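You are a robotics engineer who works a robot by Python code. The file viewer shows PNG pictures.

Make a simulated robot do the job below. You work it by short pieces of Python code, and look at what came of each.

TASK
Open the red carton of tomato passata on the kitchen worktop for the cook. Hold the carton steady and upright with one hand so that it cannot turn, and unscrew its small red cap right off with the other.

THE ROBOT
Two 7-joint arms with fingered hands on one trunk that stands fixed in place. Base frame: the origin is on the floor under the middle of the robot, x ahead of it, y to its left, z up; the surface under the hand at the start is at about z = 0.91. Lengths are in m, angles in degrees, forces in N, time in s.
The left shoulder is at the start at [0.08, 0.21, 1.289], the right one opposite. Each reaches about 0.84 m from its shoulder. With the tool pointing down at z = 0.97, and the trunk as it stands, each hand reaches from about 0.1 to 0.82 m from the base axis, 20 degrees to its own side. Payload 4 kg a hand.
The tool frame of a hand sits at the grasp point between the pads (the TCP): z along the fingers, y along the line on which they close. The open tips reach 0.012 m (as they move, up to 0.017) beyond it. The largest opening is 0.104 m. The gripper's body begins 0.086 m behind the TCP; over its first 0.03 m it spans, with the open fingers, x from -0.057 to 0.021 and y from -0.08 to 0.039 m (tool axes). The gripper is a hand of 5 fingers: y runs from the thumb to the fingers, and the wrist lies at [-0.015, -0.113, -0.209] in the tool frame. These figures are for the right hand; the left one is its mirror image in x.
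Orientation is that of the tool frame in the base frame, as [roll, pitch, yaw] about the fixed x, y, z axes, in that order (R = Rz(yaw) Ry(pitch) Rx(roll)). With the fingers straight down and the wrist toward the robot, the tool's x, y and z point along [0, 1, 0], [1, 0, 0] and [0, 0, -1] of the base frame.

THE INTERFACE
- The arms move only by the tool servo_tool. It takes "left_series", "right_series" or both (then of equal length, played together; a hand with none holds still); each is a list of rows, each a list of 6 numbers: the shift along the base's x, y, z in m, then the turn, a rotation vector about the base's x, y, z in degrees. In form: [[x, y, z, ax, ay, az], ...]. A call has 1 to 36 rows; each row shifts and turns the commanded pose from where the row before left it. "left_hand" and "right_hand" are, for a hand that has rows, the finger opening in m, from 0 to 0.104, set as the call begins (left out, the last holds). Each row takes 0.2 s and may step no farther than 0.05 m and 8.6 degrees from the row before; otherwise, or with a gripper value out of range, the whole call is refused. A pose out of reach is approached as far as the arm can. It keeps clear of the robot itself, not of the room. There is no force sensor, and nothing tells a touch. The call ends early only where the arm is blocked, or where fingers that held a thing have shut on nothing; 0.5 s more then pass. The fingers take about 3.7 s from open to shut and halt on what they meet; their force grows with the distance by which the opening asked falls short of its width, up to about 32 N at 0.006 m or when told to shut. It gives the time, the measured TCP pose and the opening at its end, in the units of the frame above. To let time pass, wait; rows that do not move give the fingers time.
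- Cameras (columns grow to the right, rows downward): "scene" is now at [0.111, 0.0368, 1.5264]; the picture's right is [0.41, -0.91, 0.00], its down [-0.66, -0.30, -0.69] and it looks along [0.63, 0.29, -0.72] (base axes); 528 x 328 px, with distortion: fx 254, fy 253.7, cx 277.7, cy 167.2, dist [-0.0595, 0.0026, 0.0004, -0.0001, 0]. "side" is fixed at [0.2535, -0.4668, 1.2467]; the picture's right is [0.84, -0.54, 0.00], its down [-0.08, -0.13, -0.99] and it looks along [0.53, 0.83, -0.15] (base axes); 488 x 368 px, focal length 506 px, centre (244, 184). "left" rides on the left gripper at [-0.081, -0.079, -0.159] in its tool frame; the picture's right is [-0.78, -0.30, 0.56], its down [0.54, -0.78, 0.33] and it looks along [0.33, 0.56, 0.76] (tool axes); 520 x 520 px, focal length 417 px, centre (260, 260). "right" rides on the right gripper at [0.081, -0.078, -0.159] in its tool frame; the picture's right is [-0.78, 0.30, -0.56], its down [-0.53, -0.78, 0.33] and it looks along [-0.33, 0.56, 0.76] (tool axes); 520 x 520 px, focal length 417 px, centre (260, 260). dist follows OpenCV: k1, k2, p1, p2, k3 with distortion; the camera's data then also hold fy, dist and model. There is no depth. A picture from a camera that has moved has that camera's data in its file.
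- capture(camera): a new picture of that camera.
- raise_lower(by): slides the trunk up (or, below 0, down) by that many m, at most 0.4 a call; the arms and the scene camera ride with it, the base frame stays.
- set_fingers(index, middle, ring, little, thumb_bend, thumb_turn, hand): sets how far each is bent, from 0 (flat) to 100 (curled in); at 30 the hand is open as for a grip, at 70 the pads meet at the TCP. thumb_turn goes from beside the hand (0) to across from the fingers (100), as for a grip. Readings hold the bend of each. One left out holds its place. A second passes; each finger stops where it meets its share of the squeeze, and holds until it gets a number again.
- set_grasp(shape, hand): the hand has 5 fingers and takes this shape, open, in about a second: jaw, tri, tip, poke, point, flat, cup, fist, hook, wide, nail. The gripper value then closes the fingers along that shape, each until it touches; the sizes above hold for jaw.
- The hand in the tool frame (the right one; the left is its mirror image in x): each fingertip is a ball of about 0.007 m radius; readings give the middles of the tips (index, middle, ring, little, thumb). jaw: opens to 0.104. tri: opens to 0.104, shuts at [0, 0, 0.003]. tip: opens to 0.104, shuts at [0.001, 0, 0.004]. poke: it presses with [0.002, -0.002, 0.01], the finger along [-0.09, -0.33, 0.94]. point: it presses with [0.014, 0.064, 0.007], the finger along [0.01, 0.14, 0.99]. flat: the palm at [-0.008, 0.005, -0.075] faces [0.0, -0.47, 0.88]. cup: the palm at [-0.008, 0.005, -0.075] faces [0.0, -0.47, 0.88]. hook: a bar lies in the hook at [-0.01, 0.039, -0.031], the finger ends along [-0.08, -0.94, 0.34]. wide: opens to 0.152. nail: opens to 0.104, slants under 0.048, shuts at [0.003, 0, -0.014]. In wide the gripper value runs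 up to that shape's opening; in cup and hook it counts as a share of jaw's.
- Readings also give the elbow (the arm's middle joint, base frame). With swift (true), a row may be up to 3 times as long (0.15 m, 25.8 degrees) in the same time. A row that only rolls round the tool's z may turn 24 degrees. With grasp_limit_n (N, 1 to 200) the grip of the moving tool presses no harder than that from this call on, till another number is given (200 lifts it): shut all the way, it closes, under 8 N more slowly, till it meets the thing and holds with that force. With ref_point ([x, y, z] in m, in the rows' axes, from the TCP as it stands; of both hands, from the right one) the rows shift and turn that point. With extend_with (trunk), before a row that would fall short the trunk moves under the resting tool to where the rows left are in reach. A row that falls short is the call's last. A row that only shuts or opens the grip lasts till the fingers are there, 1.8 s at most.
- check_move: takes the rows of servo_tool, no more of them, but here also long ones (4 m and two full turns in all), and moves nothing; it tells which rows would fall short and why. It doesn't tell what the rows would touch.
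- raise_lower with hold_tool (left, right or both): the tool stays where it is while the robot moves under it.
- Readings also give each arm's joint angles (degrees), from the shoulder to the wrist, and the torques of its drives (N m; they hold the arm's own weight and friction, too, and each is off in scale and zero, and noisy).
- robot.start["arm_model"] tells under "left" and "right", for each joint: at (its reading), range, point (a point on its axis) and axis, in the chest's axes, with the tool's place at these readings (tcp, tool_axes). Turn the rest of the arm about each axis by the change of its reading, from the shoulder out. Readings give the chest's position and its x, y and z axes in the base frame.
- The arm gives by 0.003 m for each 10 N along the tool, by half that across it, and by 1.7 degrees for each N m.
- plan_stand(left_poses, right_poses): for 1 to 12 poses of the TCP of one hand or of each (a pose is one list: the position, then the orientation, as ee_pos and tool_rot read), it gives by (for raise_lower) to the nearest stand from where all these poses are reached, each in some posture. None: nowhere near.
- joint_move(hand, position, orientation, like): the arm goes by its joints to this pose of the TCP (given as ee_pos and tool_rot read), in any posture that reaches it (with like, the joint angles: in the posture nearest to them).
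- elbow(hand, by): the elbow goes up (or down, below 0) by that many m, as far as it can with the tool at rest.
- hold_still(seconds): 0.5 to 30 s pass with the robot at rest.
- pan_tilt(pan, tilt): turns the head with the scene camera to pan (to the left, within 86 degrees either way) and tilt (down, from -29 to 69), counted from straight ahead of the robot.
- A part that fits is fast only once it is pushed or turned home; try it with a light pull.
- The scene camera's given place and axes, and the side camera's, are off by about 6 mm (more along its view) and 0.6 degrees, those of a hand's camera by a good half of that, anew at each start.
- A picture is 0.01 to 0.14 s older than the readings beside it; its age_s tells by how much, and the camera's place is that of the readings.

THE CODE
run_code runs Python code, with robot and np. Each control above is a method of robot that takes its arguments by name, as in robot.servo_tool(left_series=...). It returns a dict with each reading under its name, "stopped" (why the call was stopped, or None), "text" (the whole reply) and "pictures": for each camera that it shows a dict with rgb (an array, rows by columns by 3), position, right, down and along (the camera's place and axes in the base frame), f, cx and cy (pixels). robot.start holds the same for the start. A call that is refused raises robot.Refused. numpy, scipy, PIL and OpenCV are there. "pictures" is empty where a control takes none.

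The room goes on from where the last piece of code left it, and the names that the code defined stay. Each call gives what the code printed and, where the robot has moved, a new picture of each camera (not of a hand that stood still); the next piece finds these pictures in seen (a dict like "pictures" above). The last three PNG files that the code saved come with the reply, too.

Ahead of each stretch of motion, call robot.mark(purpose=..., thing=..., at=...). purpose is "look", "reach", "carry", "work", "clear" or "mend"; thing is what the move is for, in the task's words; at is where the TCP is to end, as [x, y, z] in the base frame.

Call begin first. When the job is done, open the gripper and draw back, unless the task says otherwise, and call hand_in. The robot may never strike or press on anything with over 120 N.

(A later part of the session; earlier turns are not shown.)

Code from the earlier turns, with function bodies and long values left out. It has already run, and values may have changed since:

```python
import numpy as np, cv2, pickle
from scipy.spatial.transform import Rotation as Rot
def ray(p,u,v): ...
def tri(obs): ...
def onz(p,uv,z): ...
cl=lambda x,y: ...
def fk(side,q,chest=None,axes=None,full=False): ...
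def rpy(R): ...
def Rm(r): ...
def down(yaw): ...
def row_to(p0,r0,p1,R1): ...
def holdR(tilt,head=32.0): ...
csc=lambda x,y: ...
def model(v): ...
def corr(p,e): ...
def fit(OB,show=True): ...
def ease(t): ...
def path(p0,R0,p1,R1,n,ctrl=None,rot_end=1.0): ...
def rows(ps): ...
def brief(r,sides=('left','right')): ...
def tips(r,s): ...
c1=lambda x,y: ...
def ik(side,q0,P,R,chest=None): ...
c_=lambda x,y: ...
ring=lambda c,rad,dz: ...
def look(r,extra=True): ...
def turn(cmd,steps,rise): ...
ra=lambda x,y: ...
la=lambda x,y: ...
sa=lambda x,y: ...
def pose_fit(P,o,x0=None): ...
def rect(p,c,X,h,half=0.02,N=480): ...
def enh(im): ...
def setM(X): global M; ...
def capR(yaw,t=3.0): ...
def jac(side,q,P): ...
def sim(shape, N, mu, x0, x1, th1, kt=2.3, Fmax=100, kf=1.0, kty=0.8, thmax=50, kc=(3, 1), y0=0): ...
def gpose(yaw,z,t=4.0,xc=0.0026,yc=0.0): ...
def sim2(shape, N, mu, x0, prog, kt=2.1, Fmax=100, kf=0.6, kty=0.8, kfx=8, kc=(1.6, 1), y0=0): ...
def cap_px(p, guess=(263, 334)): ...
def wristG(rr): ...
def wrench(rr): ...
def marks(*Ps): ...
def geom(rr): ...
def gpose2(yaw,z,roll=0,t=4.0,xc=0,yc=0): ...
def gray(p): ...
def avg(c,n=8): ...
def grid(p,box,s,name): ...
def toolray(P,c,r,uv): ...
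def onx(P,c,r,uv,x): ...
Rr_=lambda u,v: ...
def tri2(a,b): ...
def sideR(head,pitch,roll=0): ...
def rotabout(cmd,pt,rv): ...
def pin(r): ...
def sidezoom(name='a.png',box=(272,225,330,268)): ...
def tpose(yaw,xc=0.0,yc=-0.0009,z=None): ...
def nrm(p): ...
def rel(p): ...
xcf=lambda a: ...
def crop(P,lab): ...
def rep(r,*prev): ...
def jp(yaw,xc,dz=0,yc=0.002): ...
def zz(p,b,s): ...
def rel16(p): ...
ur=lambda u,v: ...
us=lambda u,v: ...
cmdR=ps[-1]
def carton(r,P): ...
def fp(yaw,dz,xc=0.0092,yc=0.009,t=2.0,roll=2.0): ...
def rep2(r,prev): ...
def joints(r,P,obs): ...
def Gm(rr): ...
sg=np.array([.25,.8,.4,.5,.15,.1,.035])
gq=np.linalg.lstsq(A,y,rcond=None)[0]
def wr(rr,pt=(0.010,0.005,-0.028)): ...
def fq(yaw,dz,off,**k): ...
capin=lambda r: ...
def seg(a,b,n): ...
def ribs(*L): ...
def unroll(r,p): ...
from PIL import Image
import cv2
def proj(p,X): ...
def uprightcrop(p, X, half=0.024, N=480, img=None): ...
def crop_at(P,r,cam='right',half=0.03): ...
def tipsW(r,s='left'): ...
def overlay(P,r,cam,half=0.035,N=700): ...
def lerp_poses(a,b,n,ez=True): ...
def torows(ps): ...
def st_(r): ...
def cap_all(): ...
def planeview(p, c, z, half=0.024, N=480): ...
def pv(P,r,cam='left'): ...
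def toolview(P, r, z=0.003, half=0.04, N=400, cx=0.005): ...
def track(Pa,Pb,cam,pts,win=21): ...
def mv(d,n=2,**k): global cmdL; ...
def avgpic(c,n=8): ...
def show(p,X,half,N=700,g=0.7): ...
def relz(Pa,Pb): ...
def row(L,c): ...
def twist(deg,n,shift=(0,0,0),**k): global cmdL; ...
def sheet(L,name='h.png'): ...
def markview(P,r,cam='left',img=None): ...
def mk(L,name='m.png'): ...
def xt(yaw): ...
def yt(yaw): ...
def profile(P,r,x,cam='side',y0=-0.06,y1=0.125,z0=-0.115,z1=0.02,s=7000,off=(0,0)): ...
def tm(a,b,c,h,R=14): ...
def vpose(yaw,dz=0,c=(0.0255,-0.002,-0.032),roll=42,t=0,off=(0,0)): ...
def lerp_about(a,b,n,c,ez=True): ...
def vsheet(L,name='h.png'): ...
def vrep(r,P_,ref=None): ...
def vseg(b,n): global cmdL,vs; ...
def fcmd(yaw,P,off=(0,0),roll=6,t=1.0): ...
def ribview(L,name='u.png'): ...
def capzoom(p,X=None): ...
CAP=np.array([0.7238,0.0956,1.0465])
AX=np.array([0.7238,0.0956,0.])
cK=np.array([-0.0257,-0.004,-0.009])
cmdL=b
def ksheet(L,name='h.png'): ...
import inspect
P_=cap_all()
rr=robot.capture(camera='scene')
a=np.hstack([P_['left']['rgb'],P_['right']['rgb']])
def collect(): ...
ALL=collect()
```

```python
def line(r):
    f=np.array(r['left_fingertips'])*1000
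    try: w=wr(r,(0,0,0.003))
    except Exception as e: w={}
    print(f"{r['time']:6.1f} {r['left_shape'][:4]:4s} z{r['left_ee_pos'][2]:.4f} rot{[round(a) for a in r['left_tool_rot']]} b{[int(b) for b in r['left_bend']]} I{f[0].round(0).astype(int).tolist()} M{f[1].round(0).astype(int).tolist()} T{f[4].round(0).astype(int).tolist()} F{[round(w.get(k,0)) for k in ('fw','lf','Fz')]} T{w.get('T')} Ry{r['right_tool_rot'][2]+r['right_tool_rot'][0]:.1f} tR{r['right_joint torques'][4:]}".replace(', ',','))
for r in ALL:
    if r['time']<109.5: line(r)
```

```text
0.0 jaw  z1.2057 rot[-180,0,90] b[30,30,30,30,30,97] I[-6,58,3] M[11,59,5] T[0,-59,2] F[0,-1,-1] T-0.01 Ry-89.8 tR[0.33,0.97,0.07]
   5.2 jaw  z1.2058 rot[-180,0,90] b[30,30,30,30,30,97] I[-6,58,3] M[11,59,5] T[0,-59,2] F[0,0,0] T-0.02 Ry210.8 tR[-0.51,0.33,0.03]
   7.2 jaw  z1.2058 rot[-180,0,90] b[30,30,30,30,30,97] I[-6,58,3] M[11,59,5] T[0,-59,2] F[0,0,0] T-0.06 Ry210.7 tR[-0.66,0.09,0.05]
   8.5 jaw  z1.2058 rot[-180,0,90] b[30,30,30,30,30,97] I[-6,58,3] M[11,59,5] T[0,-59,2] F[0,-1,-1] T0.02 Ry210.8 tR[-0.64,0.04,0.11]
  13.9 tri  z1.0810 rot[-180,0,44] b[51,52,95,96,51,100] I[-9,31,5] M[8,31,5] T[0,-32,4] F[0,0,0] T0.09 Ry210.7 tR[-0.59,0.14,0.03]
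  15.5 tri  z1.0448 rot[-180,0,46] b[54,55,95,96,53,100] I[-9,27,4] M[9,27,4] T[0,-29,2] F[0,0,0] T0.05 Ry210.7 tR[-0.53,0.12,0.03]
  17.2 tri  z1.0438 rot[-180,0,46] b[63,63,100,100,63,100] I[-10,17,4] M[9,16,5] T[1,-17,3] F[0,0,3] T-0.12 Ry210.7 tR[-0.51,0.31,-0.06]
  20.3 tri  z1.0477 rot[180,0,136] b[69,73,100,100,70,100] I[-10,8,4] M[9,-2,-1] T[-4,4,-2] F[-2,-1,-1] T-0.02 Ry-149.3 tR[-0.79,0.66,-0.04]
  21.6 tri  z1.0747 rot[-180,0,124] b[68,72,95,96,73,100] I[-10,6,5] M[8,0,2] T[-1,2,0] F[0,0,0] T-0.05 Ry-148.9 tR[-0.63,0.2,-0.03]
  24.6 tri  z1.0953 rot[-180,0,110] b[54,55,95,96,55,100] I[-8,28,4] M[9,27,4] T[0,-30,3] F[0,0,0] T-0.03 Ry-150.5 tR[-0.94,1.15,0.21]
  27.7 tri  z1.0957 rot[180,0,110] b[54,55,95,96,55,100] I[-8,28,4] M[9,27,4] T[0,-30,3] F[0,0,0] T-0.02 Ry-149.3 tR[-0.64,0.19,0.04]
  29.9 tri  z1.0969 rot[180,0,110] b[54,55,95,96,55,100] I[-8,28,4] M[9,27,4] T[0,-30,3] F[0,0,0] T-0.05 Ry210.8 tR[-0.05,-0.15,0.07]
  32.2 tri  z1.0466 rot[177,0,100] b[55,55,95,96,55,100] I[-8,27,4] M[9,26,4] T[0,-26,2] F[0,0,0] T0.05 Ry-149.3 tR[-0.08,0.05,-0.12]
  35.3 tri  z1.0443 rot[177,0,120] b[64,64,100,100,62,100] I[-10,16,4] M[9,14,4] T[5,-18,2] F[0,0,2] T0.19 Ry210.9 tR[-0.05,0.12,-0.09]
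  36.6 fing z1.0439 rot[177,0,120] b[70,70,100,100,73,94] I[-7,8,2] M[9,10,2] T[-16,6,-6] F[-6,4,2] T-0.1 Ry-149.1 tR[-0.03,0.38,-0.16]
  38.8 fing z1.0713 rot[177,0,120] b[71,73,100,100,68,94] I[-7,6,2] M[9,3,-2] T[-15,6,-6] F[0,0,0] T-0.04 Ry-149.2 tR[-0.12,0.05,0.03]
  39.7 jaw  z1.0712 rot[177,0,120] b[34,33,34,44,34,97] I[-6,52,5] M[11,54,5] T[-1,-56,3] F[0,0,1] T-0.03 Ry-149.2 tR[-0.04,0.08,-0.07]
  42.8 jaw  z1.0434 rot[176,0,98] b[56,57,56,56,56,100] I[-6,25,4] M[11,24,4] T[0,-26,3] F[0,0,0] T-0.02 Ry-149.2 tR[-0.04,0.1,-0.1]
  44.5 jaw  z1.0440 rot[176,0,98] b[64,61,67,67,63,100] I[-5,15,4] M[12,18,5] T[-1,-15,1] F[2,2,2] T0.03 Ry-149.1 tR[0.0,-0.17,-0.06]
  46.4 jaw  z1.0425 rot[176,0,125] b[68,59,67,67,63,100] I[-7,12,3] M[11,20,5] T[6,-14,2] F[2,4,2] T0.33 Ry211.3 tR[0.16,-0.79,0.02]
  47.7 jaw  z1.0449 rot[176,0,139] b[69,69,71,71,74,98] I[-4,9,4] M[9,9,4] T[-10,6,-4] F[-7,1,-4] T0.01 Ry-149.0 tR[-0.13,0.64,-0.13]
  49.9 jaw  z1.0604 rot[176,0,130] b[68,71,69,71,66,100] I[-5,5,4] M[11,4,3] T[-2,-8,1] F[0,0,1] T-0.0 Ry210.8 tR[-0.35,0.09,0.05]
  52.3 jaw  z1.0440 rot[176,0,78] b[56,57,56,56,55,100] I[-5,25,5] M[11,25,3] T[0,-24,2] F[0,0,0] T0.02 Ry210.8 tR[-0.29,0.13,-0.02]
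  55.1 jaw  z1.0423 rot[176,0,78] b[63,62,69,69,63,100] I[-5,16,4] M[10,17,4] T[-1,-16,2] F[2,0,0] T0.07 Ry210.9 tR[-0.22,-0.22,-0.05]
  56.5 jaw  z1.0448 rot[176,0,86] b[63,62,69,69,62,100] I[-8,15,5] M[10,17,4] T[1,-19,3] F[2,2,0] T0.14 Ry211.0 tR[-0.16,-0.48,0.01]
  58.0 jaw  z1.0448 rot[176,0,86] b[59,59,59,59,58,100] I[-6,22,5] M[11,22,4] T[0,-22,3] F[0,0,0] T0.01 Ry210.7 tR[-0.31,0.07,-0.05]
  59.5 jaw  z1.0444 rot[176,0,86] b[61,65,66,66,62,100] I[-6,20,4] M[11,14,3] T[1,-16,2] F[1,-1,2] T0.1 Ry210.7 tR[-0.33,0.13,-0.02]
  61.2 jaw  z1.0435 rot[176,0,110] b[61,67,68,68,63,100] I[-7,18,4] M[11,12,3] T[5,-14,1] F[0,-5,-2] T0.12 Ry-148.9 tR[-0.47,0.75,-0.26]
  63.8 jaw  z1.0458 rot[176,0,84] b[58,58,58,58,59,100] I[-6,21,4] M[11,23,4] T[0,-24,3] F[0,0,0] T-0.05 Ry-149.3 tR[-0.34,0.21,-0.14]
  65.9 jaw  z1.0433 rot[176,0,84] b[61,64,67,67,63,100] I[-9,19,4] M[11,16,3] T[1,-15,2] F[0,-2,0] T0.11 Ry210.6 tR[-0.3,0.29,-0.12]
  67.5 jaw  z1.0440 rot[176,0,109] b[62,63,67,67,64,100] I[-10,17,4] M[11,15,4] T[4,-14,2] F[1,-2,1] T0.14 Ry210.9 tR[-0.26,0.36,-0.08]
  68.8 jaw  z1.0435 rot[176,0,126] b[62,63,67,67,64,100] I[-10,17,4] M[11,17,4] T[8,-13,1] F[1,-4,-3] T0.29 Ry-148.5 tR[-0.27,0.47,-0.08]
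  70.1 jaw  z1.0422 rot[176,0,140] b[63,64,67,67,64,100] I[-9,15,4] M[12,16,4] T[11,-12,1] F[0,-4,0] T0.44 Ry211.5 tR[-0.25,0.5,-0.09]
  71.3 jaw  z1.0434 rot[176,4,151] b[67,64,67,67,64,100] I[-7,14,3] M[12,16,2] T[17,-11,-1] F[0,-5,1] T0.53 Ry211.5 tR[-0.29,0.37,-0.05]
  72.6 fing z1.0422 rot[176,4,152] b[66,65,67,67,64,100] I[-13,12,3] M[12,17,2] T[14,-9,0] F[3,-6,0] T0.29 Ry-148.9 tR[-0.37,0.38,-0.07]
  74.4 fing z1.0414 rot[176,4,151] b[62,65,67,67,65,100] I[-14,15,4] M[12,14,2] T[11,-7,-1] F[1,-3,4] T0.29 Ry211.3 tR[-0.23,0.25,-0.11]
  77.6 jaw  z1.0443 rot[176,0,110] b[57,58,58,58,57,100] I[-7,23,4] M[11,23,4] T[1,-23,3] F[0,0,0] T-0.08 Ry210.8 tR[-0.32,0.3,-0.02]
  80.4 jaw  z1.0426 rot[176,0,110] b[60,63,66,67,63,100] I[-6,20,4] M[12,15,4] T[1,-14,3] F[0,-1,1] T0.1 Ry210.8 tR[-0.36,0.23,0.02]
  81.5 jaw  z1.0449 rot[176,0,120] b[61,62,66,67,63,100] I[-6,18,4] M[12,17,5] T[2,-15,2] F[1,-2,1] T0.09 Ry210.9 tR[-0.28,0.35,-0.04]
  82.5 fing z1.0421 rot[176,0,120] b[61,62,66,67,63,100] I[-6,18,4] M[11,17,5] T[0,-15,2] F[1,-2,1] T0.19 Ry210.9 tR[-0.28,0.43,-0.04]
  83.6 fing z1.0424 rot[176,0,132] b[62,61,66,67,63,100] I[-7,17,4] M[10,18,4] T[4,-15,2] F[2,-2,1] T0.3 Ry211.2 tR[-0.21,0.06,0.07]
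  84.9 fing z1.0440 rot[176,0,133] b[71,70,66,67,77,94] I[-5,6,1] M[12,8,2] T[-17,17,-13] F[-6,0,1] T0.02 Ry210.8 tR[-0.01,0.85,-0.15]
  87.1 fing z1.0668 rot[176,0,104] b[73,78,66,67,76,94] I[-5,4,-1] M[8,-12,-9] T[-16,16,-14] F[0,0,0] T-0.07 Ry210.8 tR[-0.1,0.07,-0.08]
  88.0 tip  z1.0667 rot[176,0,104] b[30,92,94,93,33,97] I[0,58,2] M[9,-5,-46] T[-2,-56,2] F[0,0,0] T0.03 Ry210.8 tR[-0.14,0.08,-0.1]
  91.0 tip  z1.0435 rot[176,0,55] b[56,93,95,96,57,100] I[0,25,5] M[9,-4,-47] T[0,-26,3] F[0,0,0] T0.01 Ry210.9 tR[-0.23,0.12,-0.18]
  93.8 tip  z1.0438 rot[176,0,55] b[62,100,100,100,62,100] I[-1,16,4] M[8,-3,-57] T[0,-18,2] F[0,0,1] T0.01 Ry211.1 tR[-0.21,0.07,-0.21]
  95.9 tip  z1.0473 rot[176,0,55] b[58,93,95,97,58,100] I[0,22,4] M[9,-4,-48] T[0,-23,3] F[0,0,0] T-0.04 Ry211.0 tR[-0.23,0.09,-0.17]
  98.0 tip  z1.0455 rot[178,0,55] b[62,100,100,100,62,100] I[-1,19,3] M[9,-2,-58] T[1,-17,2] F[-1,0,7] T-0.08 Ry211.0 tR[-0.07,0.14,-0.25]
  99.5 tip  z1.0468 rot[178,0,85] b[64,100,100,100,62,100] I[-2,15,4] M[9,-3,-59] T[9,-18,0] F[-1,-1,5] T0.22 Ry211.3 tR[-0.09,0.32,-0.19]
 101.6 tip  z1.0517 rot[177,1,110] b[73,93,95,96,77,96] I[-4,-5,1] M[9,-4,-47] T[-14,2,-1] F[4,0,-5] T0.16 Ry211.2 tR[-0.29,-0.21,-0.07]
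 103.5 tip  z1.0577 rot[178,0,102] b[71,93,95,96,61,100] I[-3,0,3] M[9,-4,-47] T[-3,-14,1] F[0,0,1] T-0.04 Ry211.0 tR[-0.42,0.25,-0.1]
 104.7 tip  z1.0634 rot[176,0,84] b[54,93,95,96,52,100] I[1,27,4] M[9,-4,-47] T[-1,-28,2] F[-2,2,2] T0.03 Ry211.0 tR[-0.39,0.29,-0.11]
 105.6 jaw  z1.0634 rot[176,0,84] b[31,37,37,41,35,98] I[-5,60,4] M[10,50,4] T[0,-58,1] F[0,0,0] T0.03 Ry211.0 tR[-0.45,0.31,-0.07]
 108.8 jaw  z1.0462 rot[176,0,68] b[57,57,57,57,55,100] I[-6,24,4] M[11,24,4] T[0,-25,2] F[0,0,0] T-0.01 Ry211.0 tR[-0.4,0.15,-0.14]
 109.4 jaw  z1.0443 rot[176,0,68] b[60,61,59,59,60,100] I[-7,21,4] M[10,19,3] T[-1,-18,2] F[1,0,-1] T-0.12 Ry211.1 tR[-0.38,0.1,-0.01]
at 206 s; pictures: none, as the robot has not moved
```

```python
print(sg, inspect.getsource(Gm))
for r in ALL:
    if 124<r['time']<142 or 182<r['time']<192 or 65<r['time']<75 or 110<r['time']<115:
        R=Rm(r['left_tool_rot']); c=R.T@(CAP-np.array(r['left_ee_pos']))
        RR=Rm(r['right_tool_rot']); dv=Rot.from_matrix(RR@cmdR[1].T).as_rotvec(degrees=True)
        res=np.array(r['left_joint torques'])-Gm(r)@gq
        print(r['time'],(c*1000).round(0),wr(r,tuple(c)),'Rrot',dv.round(2),'res',res.round(2))
```

```text
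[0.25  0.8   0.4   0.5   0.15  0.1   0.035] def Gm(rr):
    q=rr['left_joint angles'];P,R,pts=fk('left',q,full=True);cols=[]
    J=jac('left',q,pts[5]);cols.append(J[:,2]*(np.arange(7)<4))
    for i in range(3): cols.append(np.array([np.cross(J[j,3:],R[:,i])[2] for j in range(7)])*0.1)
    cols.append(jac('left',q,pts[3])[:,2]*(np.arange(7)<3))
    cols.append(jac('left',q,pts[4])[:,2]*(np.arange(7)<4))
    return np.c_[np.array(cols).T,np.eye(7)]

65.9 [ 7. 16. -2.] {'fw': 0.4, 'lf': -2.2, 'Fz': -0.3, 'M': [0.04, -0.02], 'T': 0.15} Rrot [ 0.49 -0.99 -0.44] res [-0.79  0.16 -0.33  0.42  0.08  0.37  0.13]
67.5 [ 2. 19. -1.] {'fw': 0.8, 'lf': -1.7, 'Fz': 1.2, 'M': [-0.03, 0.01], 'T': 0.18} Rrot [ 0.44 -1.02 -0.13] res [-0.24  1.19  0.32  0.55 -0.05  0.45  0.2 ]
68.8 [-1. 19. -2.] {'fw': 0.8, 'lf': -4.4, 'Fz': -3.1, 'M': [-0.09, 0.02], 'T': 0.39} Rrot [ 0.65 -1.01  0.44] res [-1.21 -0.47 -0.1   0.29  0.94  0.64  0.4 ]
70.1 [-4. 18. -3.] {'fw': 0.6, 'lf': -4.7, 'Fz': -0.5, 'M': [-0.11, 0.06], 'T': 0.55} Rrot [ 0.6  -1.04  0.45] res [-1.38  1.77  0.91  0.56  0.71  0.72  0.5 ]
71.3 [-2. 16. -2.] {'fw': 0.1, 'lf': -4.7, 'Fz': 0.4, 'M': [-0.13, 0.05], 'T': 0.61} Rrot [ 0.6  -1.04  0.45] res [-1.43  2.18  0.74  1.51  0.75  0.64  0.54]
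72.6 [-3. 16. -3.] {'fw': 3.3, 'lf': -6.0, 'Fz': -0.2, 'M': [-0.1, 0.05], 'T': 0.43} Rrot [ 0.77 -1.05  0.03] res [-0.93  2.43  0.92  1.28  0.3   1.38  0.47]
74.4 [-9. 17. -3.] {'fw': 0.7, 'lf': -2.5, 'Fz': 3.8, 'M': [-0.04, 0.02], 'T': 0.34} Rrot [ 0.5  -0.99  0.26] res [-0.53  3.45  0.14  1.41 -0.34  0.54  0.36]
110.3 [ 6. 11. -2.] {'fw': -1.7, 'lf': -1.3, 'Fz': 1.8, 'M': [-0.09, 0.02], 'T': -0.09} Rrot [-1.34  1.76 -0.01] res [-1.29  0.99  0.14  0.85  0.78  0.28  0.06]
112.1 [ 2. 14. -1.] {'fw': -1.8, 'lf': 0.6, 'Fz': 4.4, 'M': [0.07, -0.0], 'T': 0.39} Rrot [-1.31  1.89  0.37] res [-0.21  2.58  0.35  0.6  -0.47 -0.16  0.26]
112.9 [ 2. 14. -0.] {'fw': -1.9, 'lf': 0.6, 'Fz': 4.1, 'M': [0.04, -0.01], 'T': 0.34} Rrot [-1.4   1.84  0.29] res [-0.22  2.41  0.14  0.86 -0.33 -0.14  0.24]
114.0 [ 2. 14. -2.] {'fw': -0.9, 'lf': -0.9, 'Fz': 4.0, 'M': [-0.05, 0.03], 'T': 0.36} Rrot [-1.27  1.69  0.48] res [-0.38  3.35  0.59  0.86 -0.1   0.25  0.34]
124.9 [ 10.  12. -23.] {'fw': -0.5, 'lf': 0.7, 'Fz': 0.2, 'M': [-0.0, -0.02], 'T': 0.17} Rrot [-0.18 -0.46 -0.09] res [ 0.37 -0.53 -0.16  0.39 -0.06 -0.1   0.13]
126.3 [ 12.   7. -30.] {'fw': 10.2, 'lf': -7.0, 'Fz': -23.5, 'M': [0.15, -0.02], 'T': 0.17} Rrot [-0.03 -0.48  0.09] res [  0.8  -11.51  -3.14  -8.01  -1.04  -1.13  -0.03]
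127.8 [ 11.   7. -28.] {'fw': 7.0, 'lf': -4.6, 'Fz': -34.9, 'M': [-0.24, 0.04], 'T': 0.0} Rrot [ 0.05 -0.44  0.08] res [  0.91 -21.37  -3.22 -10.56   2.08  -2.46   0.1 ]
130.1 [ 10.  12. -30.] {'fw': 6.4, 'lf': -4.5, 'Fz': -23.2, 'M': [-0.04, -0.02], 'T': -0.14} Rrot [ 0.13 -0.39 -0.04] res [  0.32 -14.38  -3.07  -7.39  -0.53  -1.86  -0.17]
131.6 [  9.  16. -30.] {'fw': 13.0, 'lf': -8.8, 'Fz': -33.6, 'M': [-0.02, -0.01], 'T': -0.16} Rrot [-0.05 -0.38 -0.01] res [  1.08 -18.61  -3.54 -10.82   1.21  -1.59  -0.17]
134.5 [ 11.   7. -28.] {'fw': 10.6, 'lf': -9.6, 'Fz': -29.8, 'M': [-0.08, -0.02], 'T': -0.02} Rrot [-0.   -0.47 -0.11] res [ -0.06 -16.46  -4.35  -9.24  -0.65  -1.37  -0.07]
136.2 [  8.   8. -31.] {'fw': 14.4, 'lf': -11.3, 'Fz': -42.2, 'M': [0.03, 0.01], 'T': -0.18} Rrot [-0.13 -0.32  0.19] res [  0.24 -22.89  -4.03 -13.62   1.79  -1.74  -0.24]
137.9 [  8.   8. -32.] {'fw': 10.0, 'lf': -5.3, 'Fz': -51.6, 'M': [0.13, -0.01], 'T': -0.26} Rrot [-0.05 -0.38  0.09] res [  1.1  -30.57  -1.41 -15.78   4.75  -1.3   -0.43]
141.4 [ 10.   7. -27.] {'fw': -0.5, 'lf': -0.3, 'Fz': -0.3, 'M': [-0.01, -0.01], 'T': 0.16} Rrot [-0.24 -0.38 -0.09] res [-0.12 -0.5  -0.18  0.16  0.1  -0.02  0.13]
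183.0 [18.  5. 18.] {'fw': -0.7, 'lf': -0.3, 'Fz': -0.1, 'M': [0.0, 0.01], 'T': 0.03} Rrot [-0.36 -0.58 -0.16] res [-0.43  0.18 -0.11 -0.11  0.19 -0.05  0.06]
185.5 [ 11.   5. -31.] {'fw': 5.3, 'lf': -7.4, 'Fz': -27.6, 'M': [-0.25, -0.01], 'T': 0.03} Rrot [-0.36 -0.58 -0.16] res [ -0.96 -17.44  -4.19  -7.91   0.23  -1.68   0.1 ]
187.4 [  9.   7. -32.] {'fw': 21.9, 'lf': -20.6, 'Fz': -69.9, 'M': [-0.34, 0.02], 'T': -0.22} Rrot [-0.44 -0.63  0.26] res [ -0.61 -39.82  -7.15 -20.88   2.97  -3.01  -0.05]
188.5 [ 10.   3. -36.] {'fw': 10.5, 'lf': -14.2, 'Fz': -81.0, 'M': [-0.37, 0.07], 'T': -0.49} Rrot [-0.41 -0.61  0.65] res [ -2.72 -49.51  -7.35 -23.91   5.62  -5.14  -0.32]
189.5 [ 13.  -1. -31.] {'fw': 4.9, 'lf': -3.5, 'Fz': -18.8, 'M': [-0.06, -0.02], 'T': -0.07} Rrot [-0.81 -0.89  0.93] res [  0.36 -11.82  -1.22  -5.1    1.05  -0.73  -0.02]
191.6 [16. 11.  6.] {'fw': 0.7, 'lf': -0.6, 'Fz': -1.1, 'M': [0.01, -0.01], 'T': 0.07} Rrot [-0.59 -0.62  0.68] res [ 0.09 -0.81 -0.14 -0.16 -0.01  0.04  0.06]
at 206 s; pictures: none, as the robot has not moved
```

```python
for t in (71.3,131.6,137.9,188.5):
    r=[x for x in ALL if abs(x['time']-t)<0.06][0]
    q=r['left_joint angles'];P,R=fk('left',q);RR=Rm(r['left_tool_rot']); c=RR.T@(CAP-np.array(r['left_ee_pos']))
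    J=jac('left',q,P+R@c)
    print(t,q,'fk-meas',((P+np.array(r['chest position'])-np.array(r['left_ee_pos']))*1000).round(1),P.round(3),r['chest position'],r['chest axes'])
    print(np.c_[J[:,:3]@R,J[:,3:]@R].round(3))
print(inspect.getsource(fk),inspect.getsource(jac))
for k,v in robot.start['arm_model']['left'].items(): print(k,v)
```

```text
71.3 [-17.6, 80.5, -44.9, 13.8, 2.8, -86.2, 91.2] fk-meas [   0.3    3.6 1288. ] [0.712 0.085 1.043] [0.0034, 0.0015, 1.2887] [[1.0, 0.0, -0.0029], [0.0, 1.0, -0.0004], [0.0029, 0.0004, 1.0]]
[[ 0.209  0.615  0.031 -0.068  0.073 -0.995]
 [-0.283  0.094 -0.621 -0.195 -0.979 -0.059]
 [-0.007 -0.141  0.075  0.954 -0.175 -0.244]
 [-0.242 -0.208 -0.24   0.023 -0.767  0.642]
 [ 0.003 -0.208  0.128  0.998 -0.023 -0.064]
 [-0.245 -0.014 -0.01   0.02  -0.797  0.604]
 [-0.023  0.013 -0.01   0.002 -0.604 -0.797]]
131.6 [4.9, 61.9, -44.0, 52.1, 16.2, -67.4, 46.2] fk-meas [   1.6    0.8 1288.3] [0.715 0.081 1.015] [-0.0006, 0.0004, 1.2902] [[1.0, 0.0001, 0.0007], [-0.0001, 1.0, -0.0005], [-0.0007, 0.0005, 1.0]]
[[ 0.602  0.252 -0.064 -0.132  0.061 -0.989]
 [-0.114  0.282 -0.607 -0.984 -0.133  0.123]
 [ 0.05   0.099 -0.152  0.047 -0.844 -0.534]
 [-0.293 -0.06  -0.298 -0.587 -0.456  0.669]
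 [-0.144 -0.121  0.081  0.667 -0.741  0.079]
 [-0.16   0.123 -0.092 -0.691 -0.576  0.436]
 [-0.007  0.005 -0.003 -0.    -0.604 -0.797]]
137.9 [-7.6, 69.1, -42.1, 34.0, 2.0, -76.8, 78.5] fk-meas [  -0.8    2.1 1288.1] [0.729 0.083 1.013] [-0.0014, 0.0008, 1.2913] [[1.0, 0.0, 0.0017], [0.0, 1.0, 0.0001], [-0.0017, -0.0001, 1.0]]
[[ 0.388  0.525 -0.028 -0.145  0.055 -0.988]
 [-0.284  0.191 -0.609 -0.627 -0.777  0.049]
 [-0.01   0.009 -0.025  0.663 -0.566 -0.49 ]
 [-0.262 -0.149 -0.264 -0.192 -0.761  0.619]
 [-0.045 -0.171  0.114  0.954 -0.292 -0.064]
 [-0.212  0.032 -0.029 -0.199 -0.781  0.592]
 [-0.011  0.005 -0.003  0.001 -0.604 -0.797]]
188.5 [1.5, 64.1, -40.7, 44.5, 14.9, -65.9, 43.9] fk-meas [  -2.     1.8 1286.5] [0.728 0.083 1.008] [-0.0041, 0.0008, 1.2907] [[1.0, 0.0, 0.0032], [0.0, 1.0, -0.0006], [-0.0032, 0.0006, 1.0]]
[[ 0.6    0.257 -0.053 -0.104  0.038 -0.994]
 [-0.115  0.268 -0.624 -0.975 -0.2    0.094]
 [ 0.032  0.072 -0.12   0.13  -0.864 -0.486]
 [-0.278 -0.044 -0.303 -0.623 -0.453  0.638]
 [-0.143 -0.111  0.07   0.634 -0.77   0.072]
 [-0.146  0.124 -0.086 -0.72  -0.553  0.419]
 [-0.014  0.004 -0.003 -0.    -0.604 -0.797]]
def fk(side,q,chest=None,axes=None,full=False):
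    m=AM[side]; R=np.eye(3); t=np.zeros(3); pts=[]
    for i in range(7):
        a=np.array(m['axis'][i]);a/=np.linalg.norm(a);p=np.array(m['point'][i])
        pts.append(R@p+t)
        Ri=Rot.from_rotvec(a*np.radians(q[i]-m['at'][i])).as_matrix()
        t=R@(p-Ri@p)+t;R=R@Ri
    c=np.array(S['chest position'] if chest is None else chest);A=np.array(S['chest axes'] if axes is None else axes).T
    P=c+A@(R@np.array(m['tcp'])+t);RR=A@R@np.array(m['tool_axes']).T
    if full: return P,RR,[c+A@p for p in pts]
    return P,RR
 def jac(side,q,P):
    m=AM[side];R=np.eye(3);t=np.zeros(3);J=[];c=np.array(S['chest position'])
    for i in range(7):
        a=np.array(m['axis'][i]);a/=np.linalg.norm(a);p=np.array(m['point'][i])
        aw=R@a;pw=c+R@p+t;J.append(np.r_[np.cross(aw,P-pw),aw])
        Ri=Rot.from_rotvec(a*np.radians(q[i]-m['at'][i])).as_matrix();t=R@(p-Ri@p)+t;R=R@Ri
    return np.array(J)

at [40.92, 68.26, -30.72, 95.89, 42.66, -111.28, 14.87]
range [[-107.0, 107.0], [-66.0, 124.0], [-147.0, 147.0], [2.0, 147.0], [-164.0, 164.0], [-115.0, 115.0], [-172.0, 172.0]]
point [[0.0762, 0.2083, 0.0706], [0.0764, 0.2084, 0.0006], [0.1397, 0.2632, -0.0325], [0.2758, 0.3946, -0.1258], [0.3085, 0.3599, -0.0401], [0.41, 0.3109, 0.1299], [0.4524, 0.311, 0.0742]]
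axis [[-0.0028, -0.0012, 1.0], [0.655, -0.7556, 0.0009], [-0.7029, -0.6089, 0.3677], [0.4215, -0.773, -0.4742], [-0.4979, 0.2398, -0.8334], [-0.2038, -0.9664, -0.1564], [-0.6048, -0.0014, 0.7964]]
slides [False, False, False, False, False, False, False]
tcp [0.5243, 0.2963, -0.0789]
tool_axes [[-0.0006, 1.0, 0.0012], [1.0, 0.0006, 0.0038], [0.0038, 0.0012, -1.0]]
at 206 s; pictures: none, as the robot has not moved
```

```python
def kpose(yaw,c,roll=0,pitch=0,dz=0,off=(0,0)):
    # roll>0: thumb side (-x tool) lower; pitch>0: forward (+y tool) end higher; c: cap top in tool frame
    R=Rot.from_euler('z',yaw,degrees=True).as_matrix()@Rot.from_euler('y',-pitch,degrees=True).as_matrix()@Rot.from_euler('x',roll,degrees=True).as_matrix()@Rm(down(0))
    return (CAP+np.array([off[0],off[1],dz])-R@np.array(c),R)
print(kpose(0,cK)[0],cmdL[0],np.abs(kpose(0,cK)[1]-cmdL[1]).max(),kpose(0,cK,6)[1].round(2),AX)
for yaw in (-50,-40,-30,-20,50,60,70):
    b=kpose(yaw,(-0.0255,-0.002,-0.011),roll=3)
    try:
        r=robot.check_move(left_series=torows(lerp_about(cmdL,b,10,np.array(cK),False)))
        print(yaw,r['text'][:400].replace('\n',' | '))
    except Exception as e: print(yaw,e)
```

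```text
[0.7278 0.1213 1.0375] [0.7278 0.1213 1.0375] 2.220446049250313e-16 [[ 0.    1.    0.  ]
 [ 0.99 -0.    0.1 ]
 [ 0.1   0.   -0.99]] [0.7238 0.0956 0.    ]
-50 every row is in reach | left fingertips at the last pose, as now bent (base frame): [[0.736, 0.112, 1.042], [0.75, 0.12, 1.044], [0.763, 0.13, 1.047], [0.768, 0.138, 1.062], [0.722, 0.08, 1.043]]
-40 every row is in reach | left fingertips at the last pose, as now bent (base frame): [[0.733, 0.114, 1.042], [0.745, 0.124, 1.044], [0.756, 0.136, 1.047], [0.76, 0.145, 1.062], [0.725, 0.08, 1.043]]
-30 every row is in reach | left fingertips at the last pose, as now bent (base frame): [[0.729, 0.115, 1.042], [0.74, 0.128, 1.044], [0.749, 0.141, 1.047], [0.751, 0.15, 1.062], [0.728, 0.08, 1.043]]
-20 every row is in reach | left fingertips at the last pose, as now bent (base frame): [[0.726, 0.116, 1.042], [0.734, 0.13, 1.044], [0.741, 0.144, 1.047], [0.741, 0.154, 1.062], [0.731, 0.081, 1.043]]
50 every row is in reach | left fingertips at the last pose, as now bent (base frame): [[0.706, 0.104, 1.042], [0.695, 0.117, 1.044], [0.684, 0.128, 1.047], [0.675, 0.131, 1.062], [0.74, 0.097, 1.043]]
60 every row is in reach | left fingertips at the last pose, as now bent (base frame): [[0.705, 0.101, 1.042], [0.692, 0.112, 1.044], [0.679, 0.121, 1.047], [0.669, 0.122, 1.062], [0.739, 0.1, 1.043]]
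70 left hand would fall short: row 10 (row 10: joint 4 at its end (1 is at the shoulder); short by 0.004 m and 7.0 degrees; no clear posture reaches the last pose from here; it does with the tool turned by [-10.0, -28.0, 0.0] degrees about the base axes; with extend_with the robot looks for a place from which the rows are in reach) | left fingertips at the last pose, as now bent (base frame): [[0.704,
at 206 s; pictures: scene, side
```

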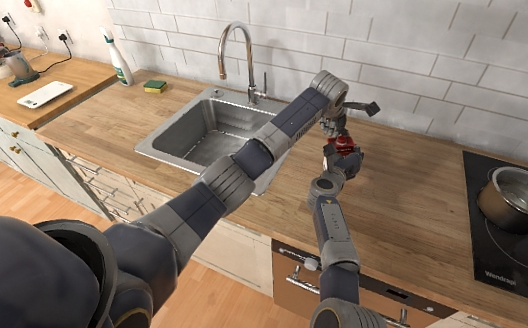

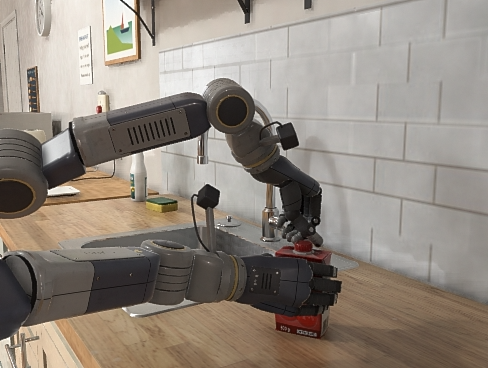

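```python
cK=np.array([-0.0255,-0.002,-0.011]); cV=cK
b=kpose(-20,cK,roll=2,dz=0.016)
robot.mark(purpose='mend',thing='small red cap',at=b[0].round(4).tolist())
m=(cmdL[0]+np.array([0,0,0.010]),cmdL[1])
r=robot.servo_tool(left_series=torows([cmdL]+lerp_about(m,b,3,cK,False))); cmdL=b; st_(r)
r=robot.set_fingers(thumb_bend=71,thumb_turn=60,hand='left'); st_(r)
P_=cap_all(); vrep(r,P_); K2=[(r,P_)]; ksheet(K2)
```

```text
207.2 None fingers w 0.0188 [0.7348, 0.1194, 1.0529] [179.7, -2.1, 69.8] [76, 76, 75, 78, 83, 79] I [-5.5 -6.7 -4.5] M [10.  -3.7 -7.2] R [26.  -2.6 -9.2] T [-31.2  14.2  -9.9] {'fw': 0.1, 'lf': 0.2, 'Fz': 0.8, 'M': [0.02, 0.0], 'T': -0.04}
208.9 None fingers w 0.028 [0.7341, 0.12, 1.0513] [179.7, -2.1, 70.1] [76, 76, 75, 78, 71, 66] I [-5.5 -6.7 -4.5] M [10.  -3.7 -7.2] R [26.  -2.6 -9.2] T [-48.   -7.1  -5.6] {'fw': -0.4, 'lf': 0.1, 'Fz': 0.3, 'M': [0.0, 0.01], 'T': 0.0}
cap in tool [-26.6  -1.4   3.8] carton top/foot shift [[-0.9, 0.0], [1.0, 0.0]]
Vpt [0.7234 0.0964 1.0613] pos-cmd [-0.4  0.8 -1.1] rot-cmd [-0.  -0.3  0.1]
L [ 35.7  -6.2 -24. ] tau [0.19, 23.88, 2.74, 6.34, 0.07, 0.79, 0.04] q [7.2, 70.5, -36.7, 40.4, 35.9, -66.2, -4.4] {'fw': -0.4, 'lf': 0.1, 'Fz': 0.3, 'M': [0.0, 0.01], 'T': 0.01} R [0.7276, 0.0999, 0.9972] [177.2, -72.3, 34.3] [-0.03, 0.2, 0.01]
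at 209 s; pictures: scene, left, side, h.png
```

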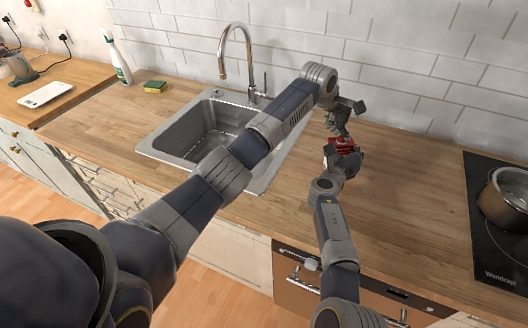

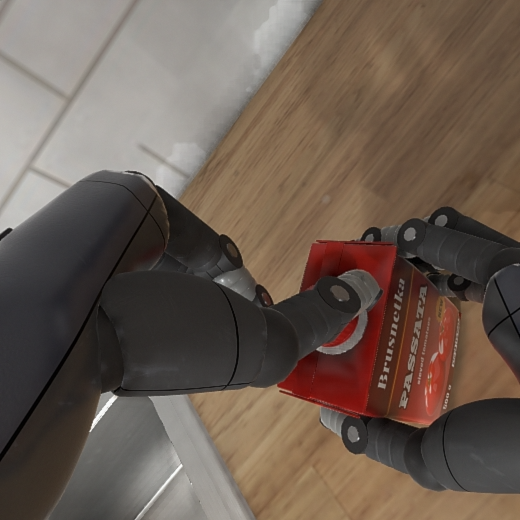

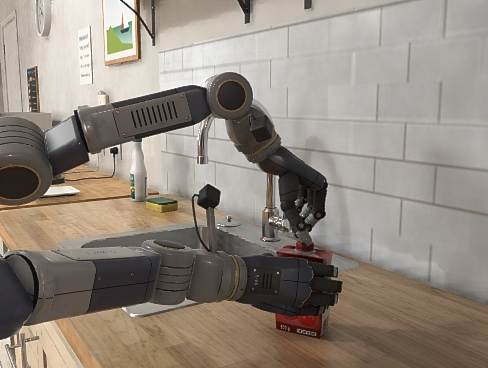

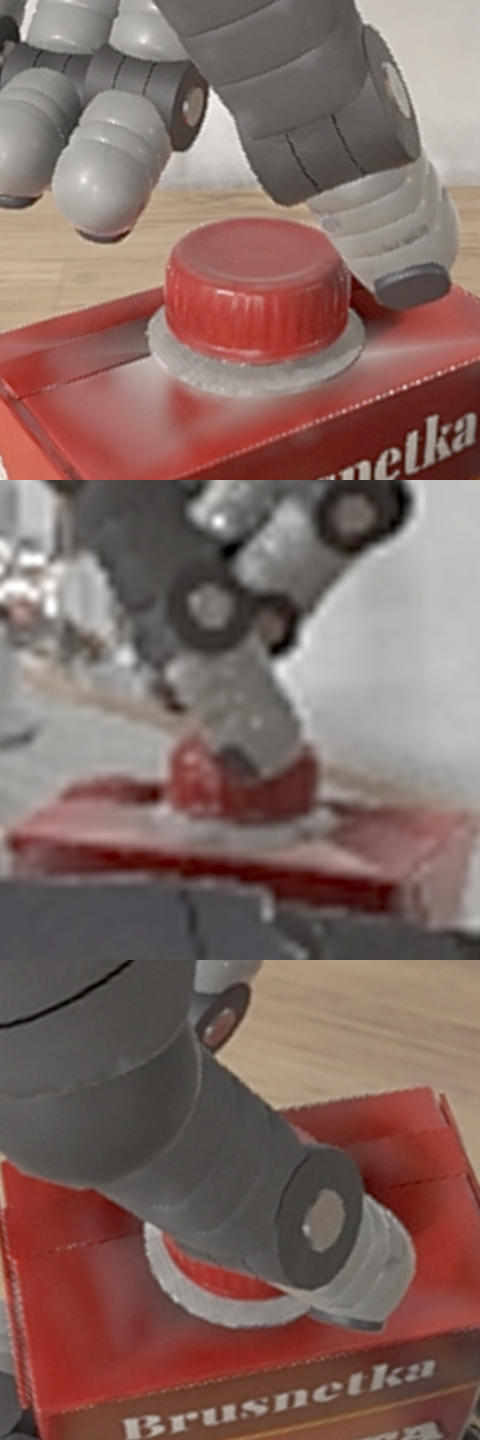

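```python
r=robot.set_fingers(thumb_bend=75,thumb_turn=58,hand='left'); st_(r)
P_=cap_all(); vrep(r,P_); K2.append((r,P_)); ksheet(K2)
```

```text
210.2 None fingers w 0.0285 [0.7339, 0.12, 1.0514] [179.7, -2.1, 70.2] [76, 76, 75, 78, 74, 65] I [-5.5 -6.7 -4.5] M [10.  -3.7 -7.2] R [26.  -2.6 -9.2] T [-48.3   1.4  -9.7] {'fw': -0.2, 'lf': -0.1, 'Fz': -0.0, 'M': [0.01, 0.02], 'T': -0.03}
cap in tool [-26.5  -1.3   3.9] carton top/foot shift [[-0.9, -0.5], [1.0, 0.0]]
Vpt [0.7232 0.0963 1.0614] pos-cmd [-0.6  0.8 -1. ] rot-cmd [-0.  -0.3  0.2]
L [ 35.7  -6.2 -24. ] tau [0.08, 23.93, 2.91, 5.97, 0.05, 0.79, 0.01] q [7.2, 70.5, -36.7, 40.4, 35.9, -66.2, -4.4] {'fw': -0.2, 'lf': -0.2, 'Fz': -0.0, 'M': [0.01, 0.02], 'T': -0.03} R [0.7274, 0.0999, 0.9972] [177.3, -72.2, 34.3] [0.05, 0.22, -0.06]
at 210 s; pictures: scene, side, h.png
```

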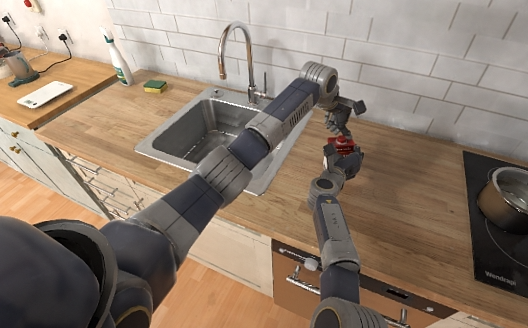

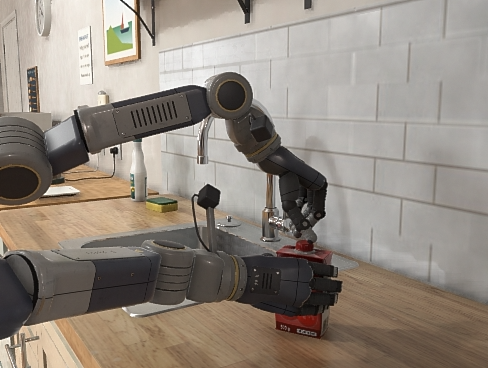

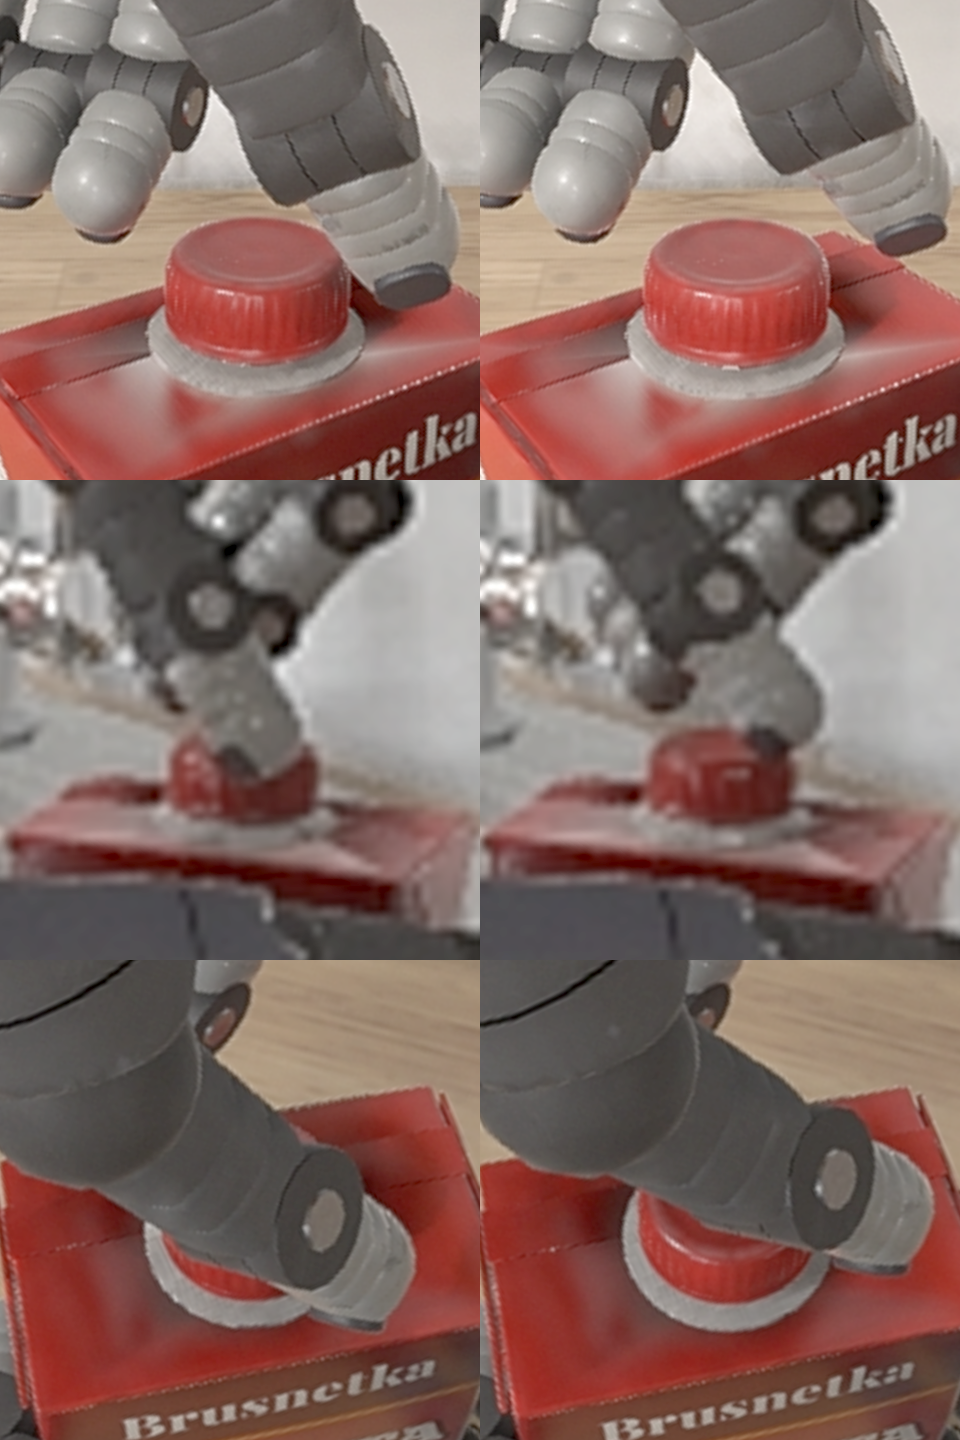

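```python
cK=np.array([-0.0257,-0.0015,-0.0110]); cV=cK
b=kpose(-20,cK,roll=5,dz=0.0005)
robot.mark(purpose='reach',thing='small red cap',at=b[0].round(4).tolist())
r=robot.servo_tool(left_series=torows(lerp_about(cmdL,b,4,cK,True))); cmdL=b; st_(r)
P_=cap_all(); vrep(r,P_); K2=[K2[-1],(r,P_)]; ksheet(K2)
```

```text
211.3 None fingers w 0.029 [0.7344, 0.1212, 1.0387] [179.8, -5.1, 70.0] [76, 76, 75, 78, 74, 64] I [-5.5 -6.7 -4.5] M [10.  -3.7 -7.2] R [26.  -2.6 -9.2] T [-48.3   1.4  -9.7] {'fw': 0.8, 'lf': -0.6, 'Fz': -1.9, 'M': [0.08, -0.02], 'T': 0.09}
cap in tool [-26.9  -1.2 -10.2] carton top/foot shift [[-1.2, -0.7], [0.7, 0.0]]
Vpt [0.7239 0.0968 1.0474] pos-cmd [0.1 1.2 0.4] rot-cmd [ 0.  -0.2 -0. ]
L [ 35.7  -6.2 -24. ] tau [0.36, 22.04, 2.52, 6.2, -0.37, 0.8, 0.06] q [6.9, 69.1, -38.4, 41.4, 33.2, -65.0, -3.4] {'fw': 0.8, 'lf': -0.7, 'Fz': -2.0, 'M': [0.07, -0.02], 'T': 0.09} R [0.7272, 0.1001, 0.9971] [177.3, -72.2, 34.3] [-0.08, 0.08, 0.09]
at 211 s; pictures: scene, left, side, h.png
```

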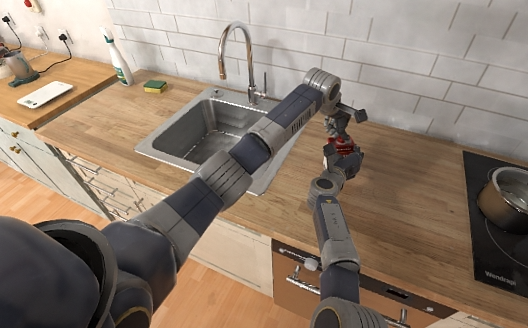

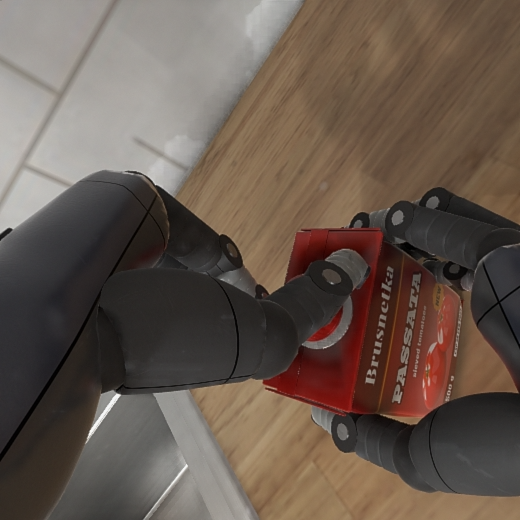

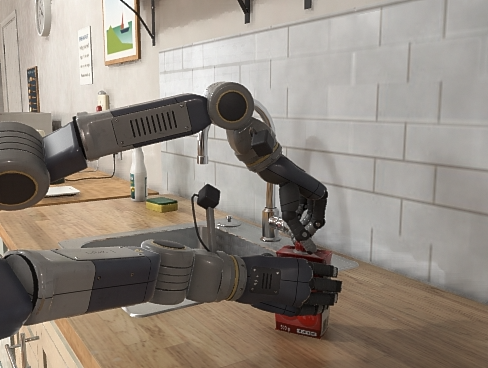

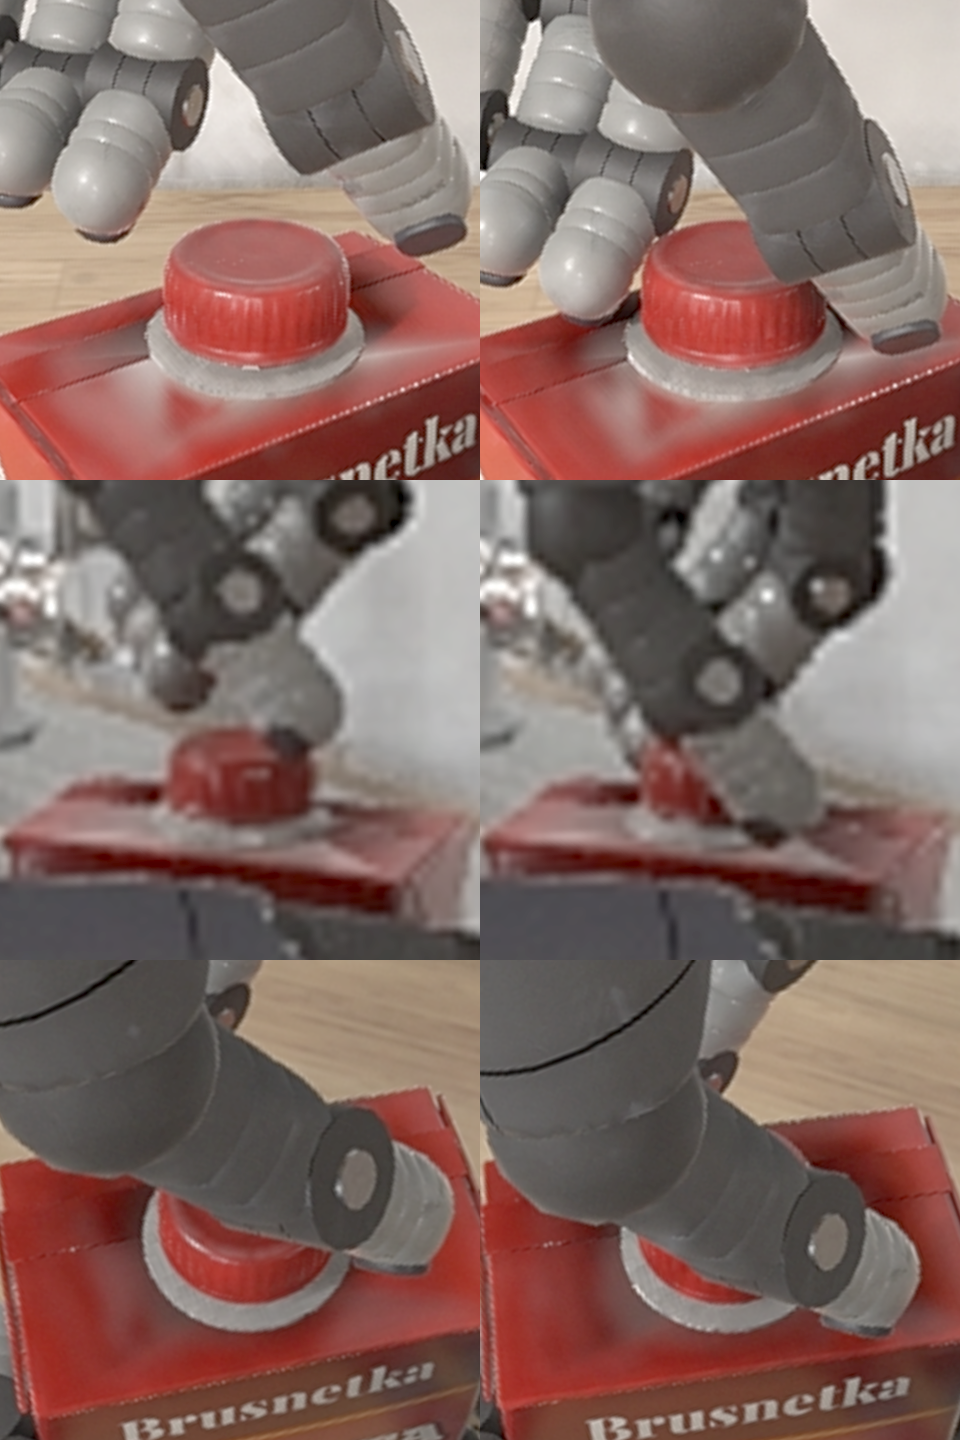

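```python
r=robot.set_fingers(thumb_turn=72,hand='left'); st_(r)
P_=cap_all(); vrep(r,P_); K2=[K2[-1],(r,P_)]; ksheet(K2)
```

```text
212.4 None fingers w 0.0233 [0.7337, 0.1201, 1.0411] [179.7, -5.0, 70.0] [76, 76, 75, 78, 72, 74] I [-4.8 -5.7 -6.1] M [10.  -3.7 -7.2] R [26.  -2.6 -9.2] T [-42.9  -0.1  -7.1] {'fw': 3.4, 'lf': -0.3, 'Fz': -5.7, 'M': [0.04, -0.0], 'T': -0.08}
cap in tool [-25.8  -0.9  -7.7] carton top/foot shift [[-2.8, -0.7], [0.3, 0.7]]
Vpt [0.7232 0.0957 1.0498] pos-cmd [-0.6  0.1  2.8] rot-cmd [-0.1 -0.3 -0. ]
L [ 35.7  -6.2 -24. ] tau [1.38, 20.41, 2.16, 4.38, -0.71, 0.68, -0.14] q [6.9, 69.1, -38.3, 41.6, 33.3, -65.2, -3.3] {'fw': 3.2, 'lf': -0.4, 'Fz': -5.7, 'M': [0.0, 0.0], 'T': -0.08} R [0.7283, 0.0997, 0.997] [177.0, -72.1, 34.6] [-0.03, -0.05, 0.12]
at 212 s; pictures: scene, left, side, h.png
```

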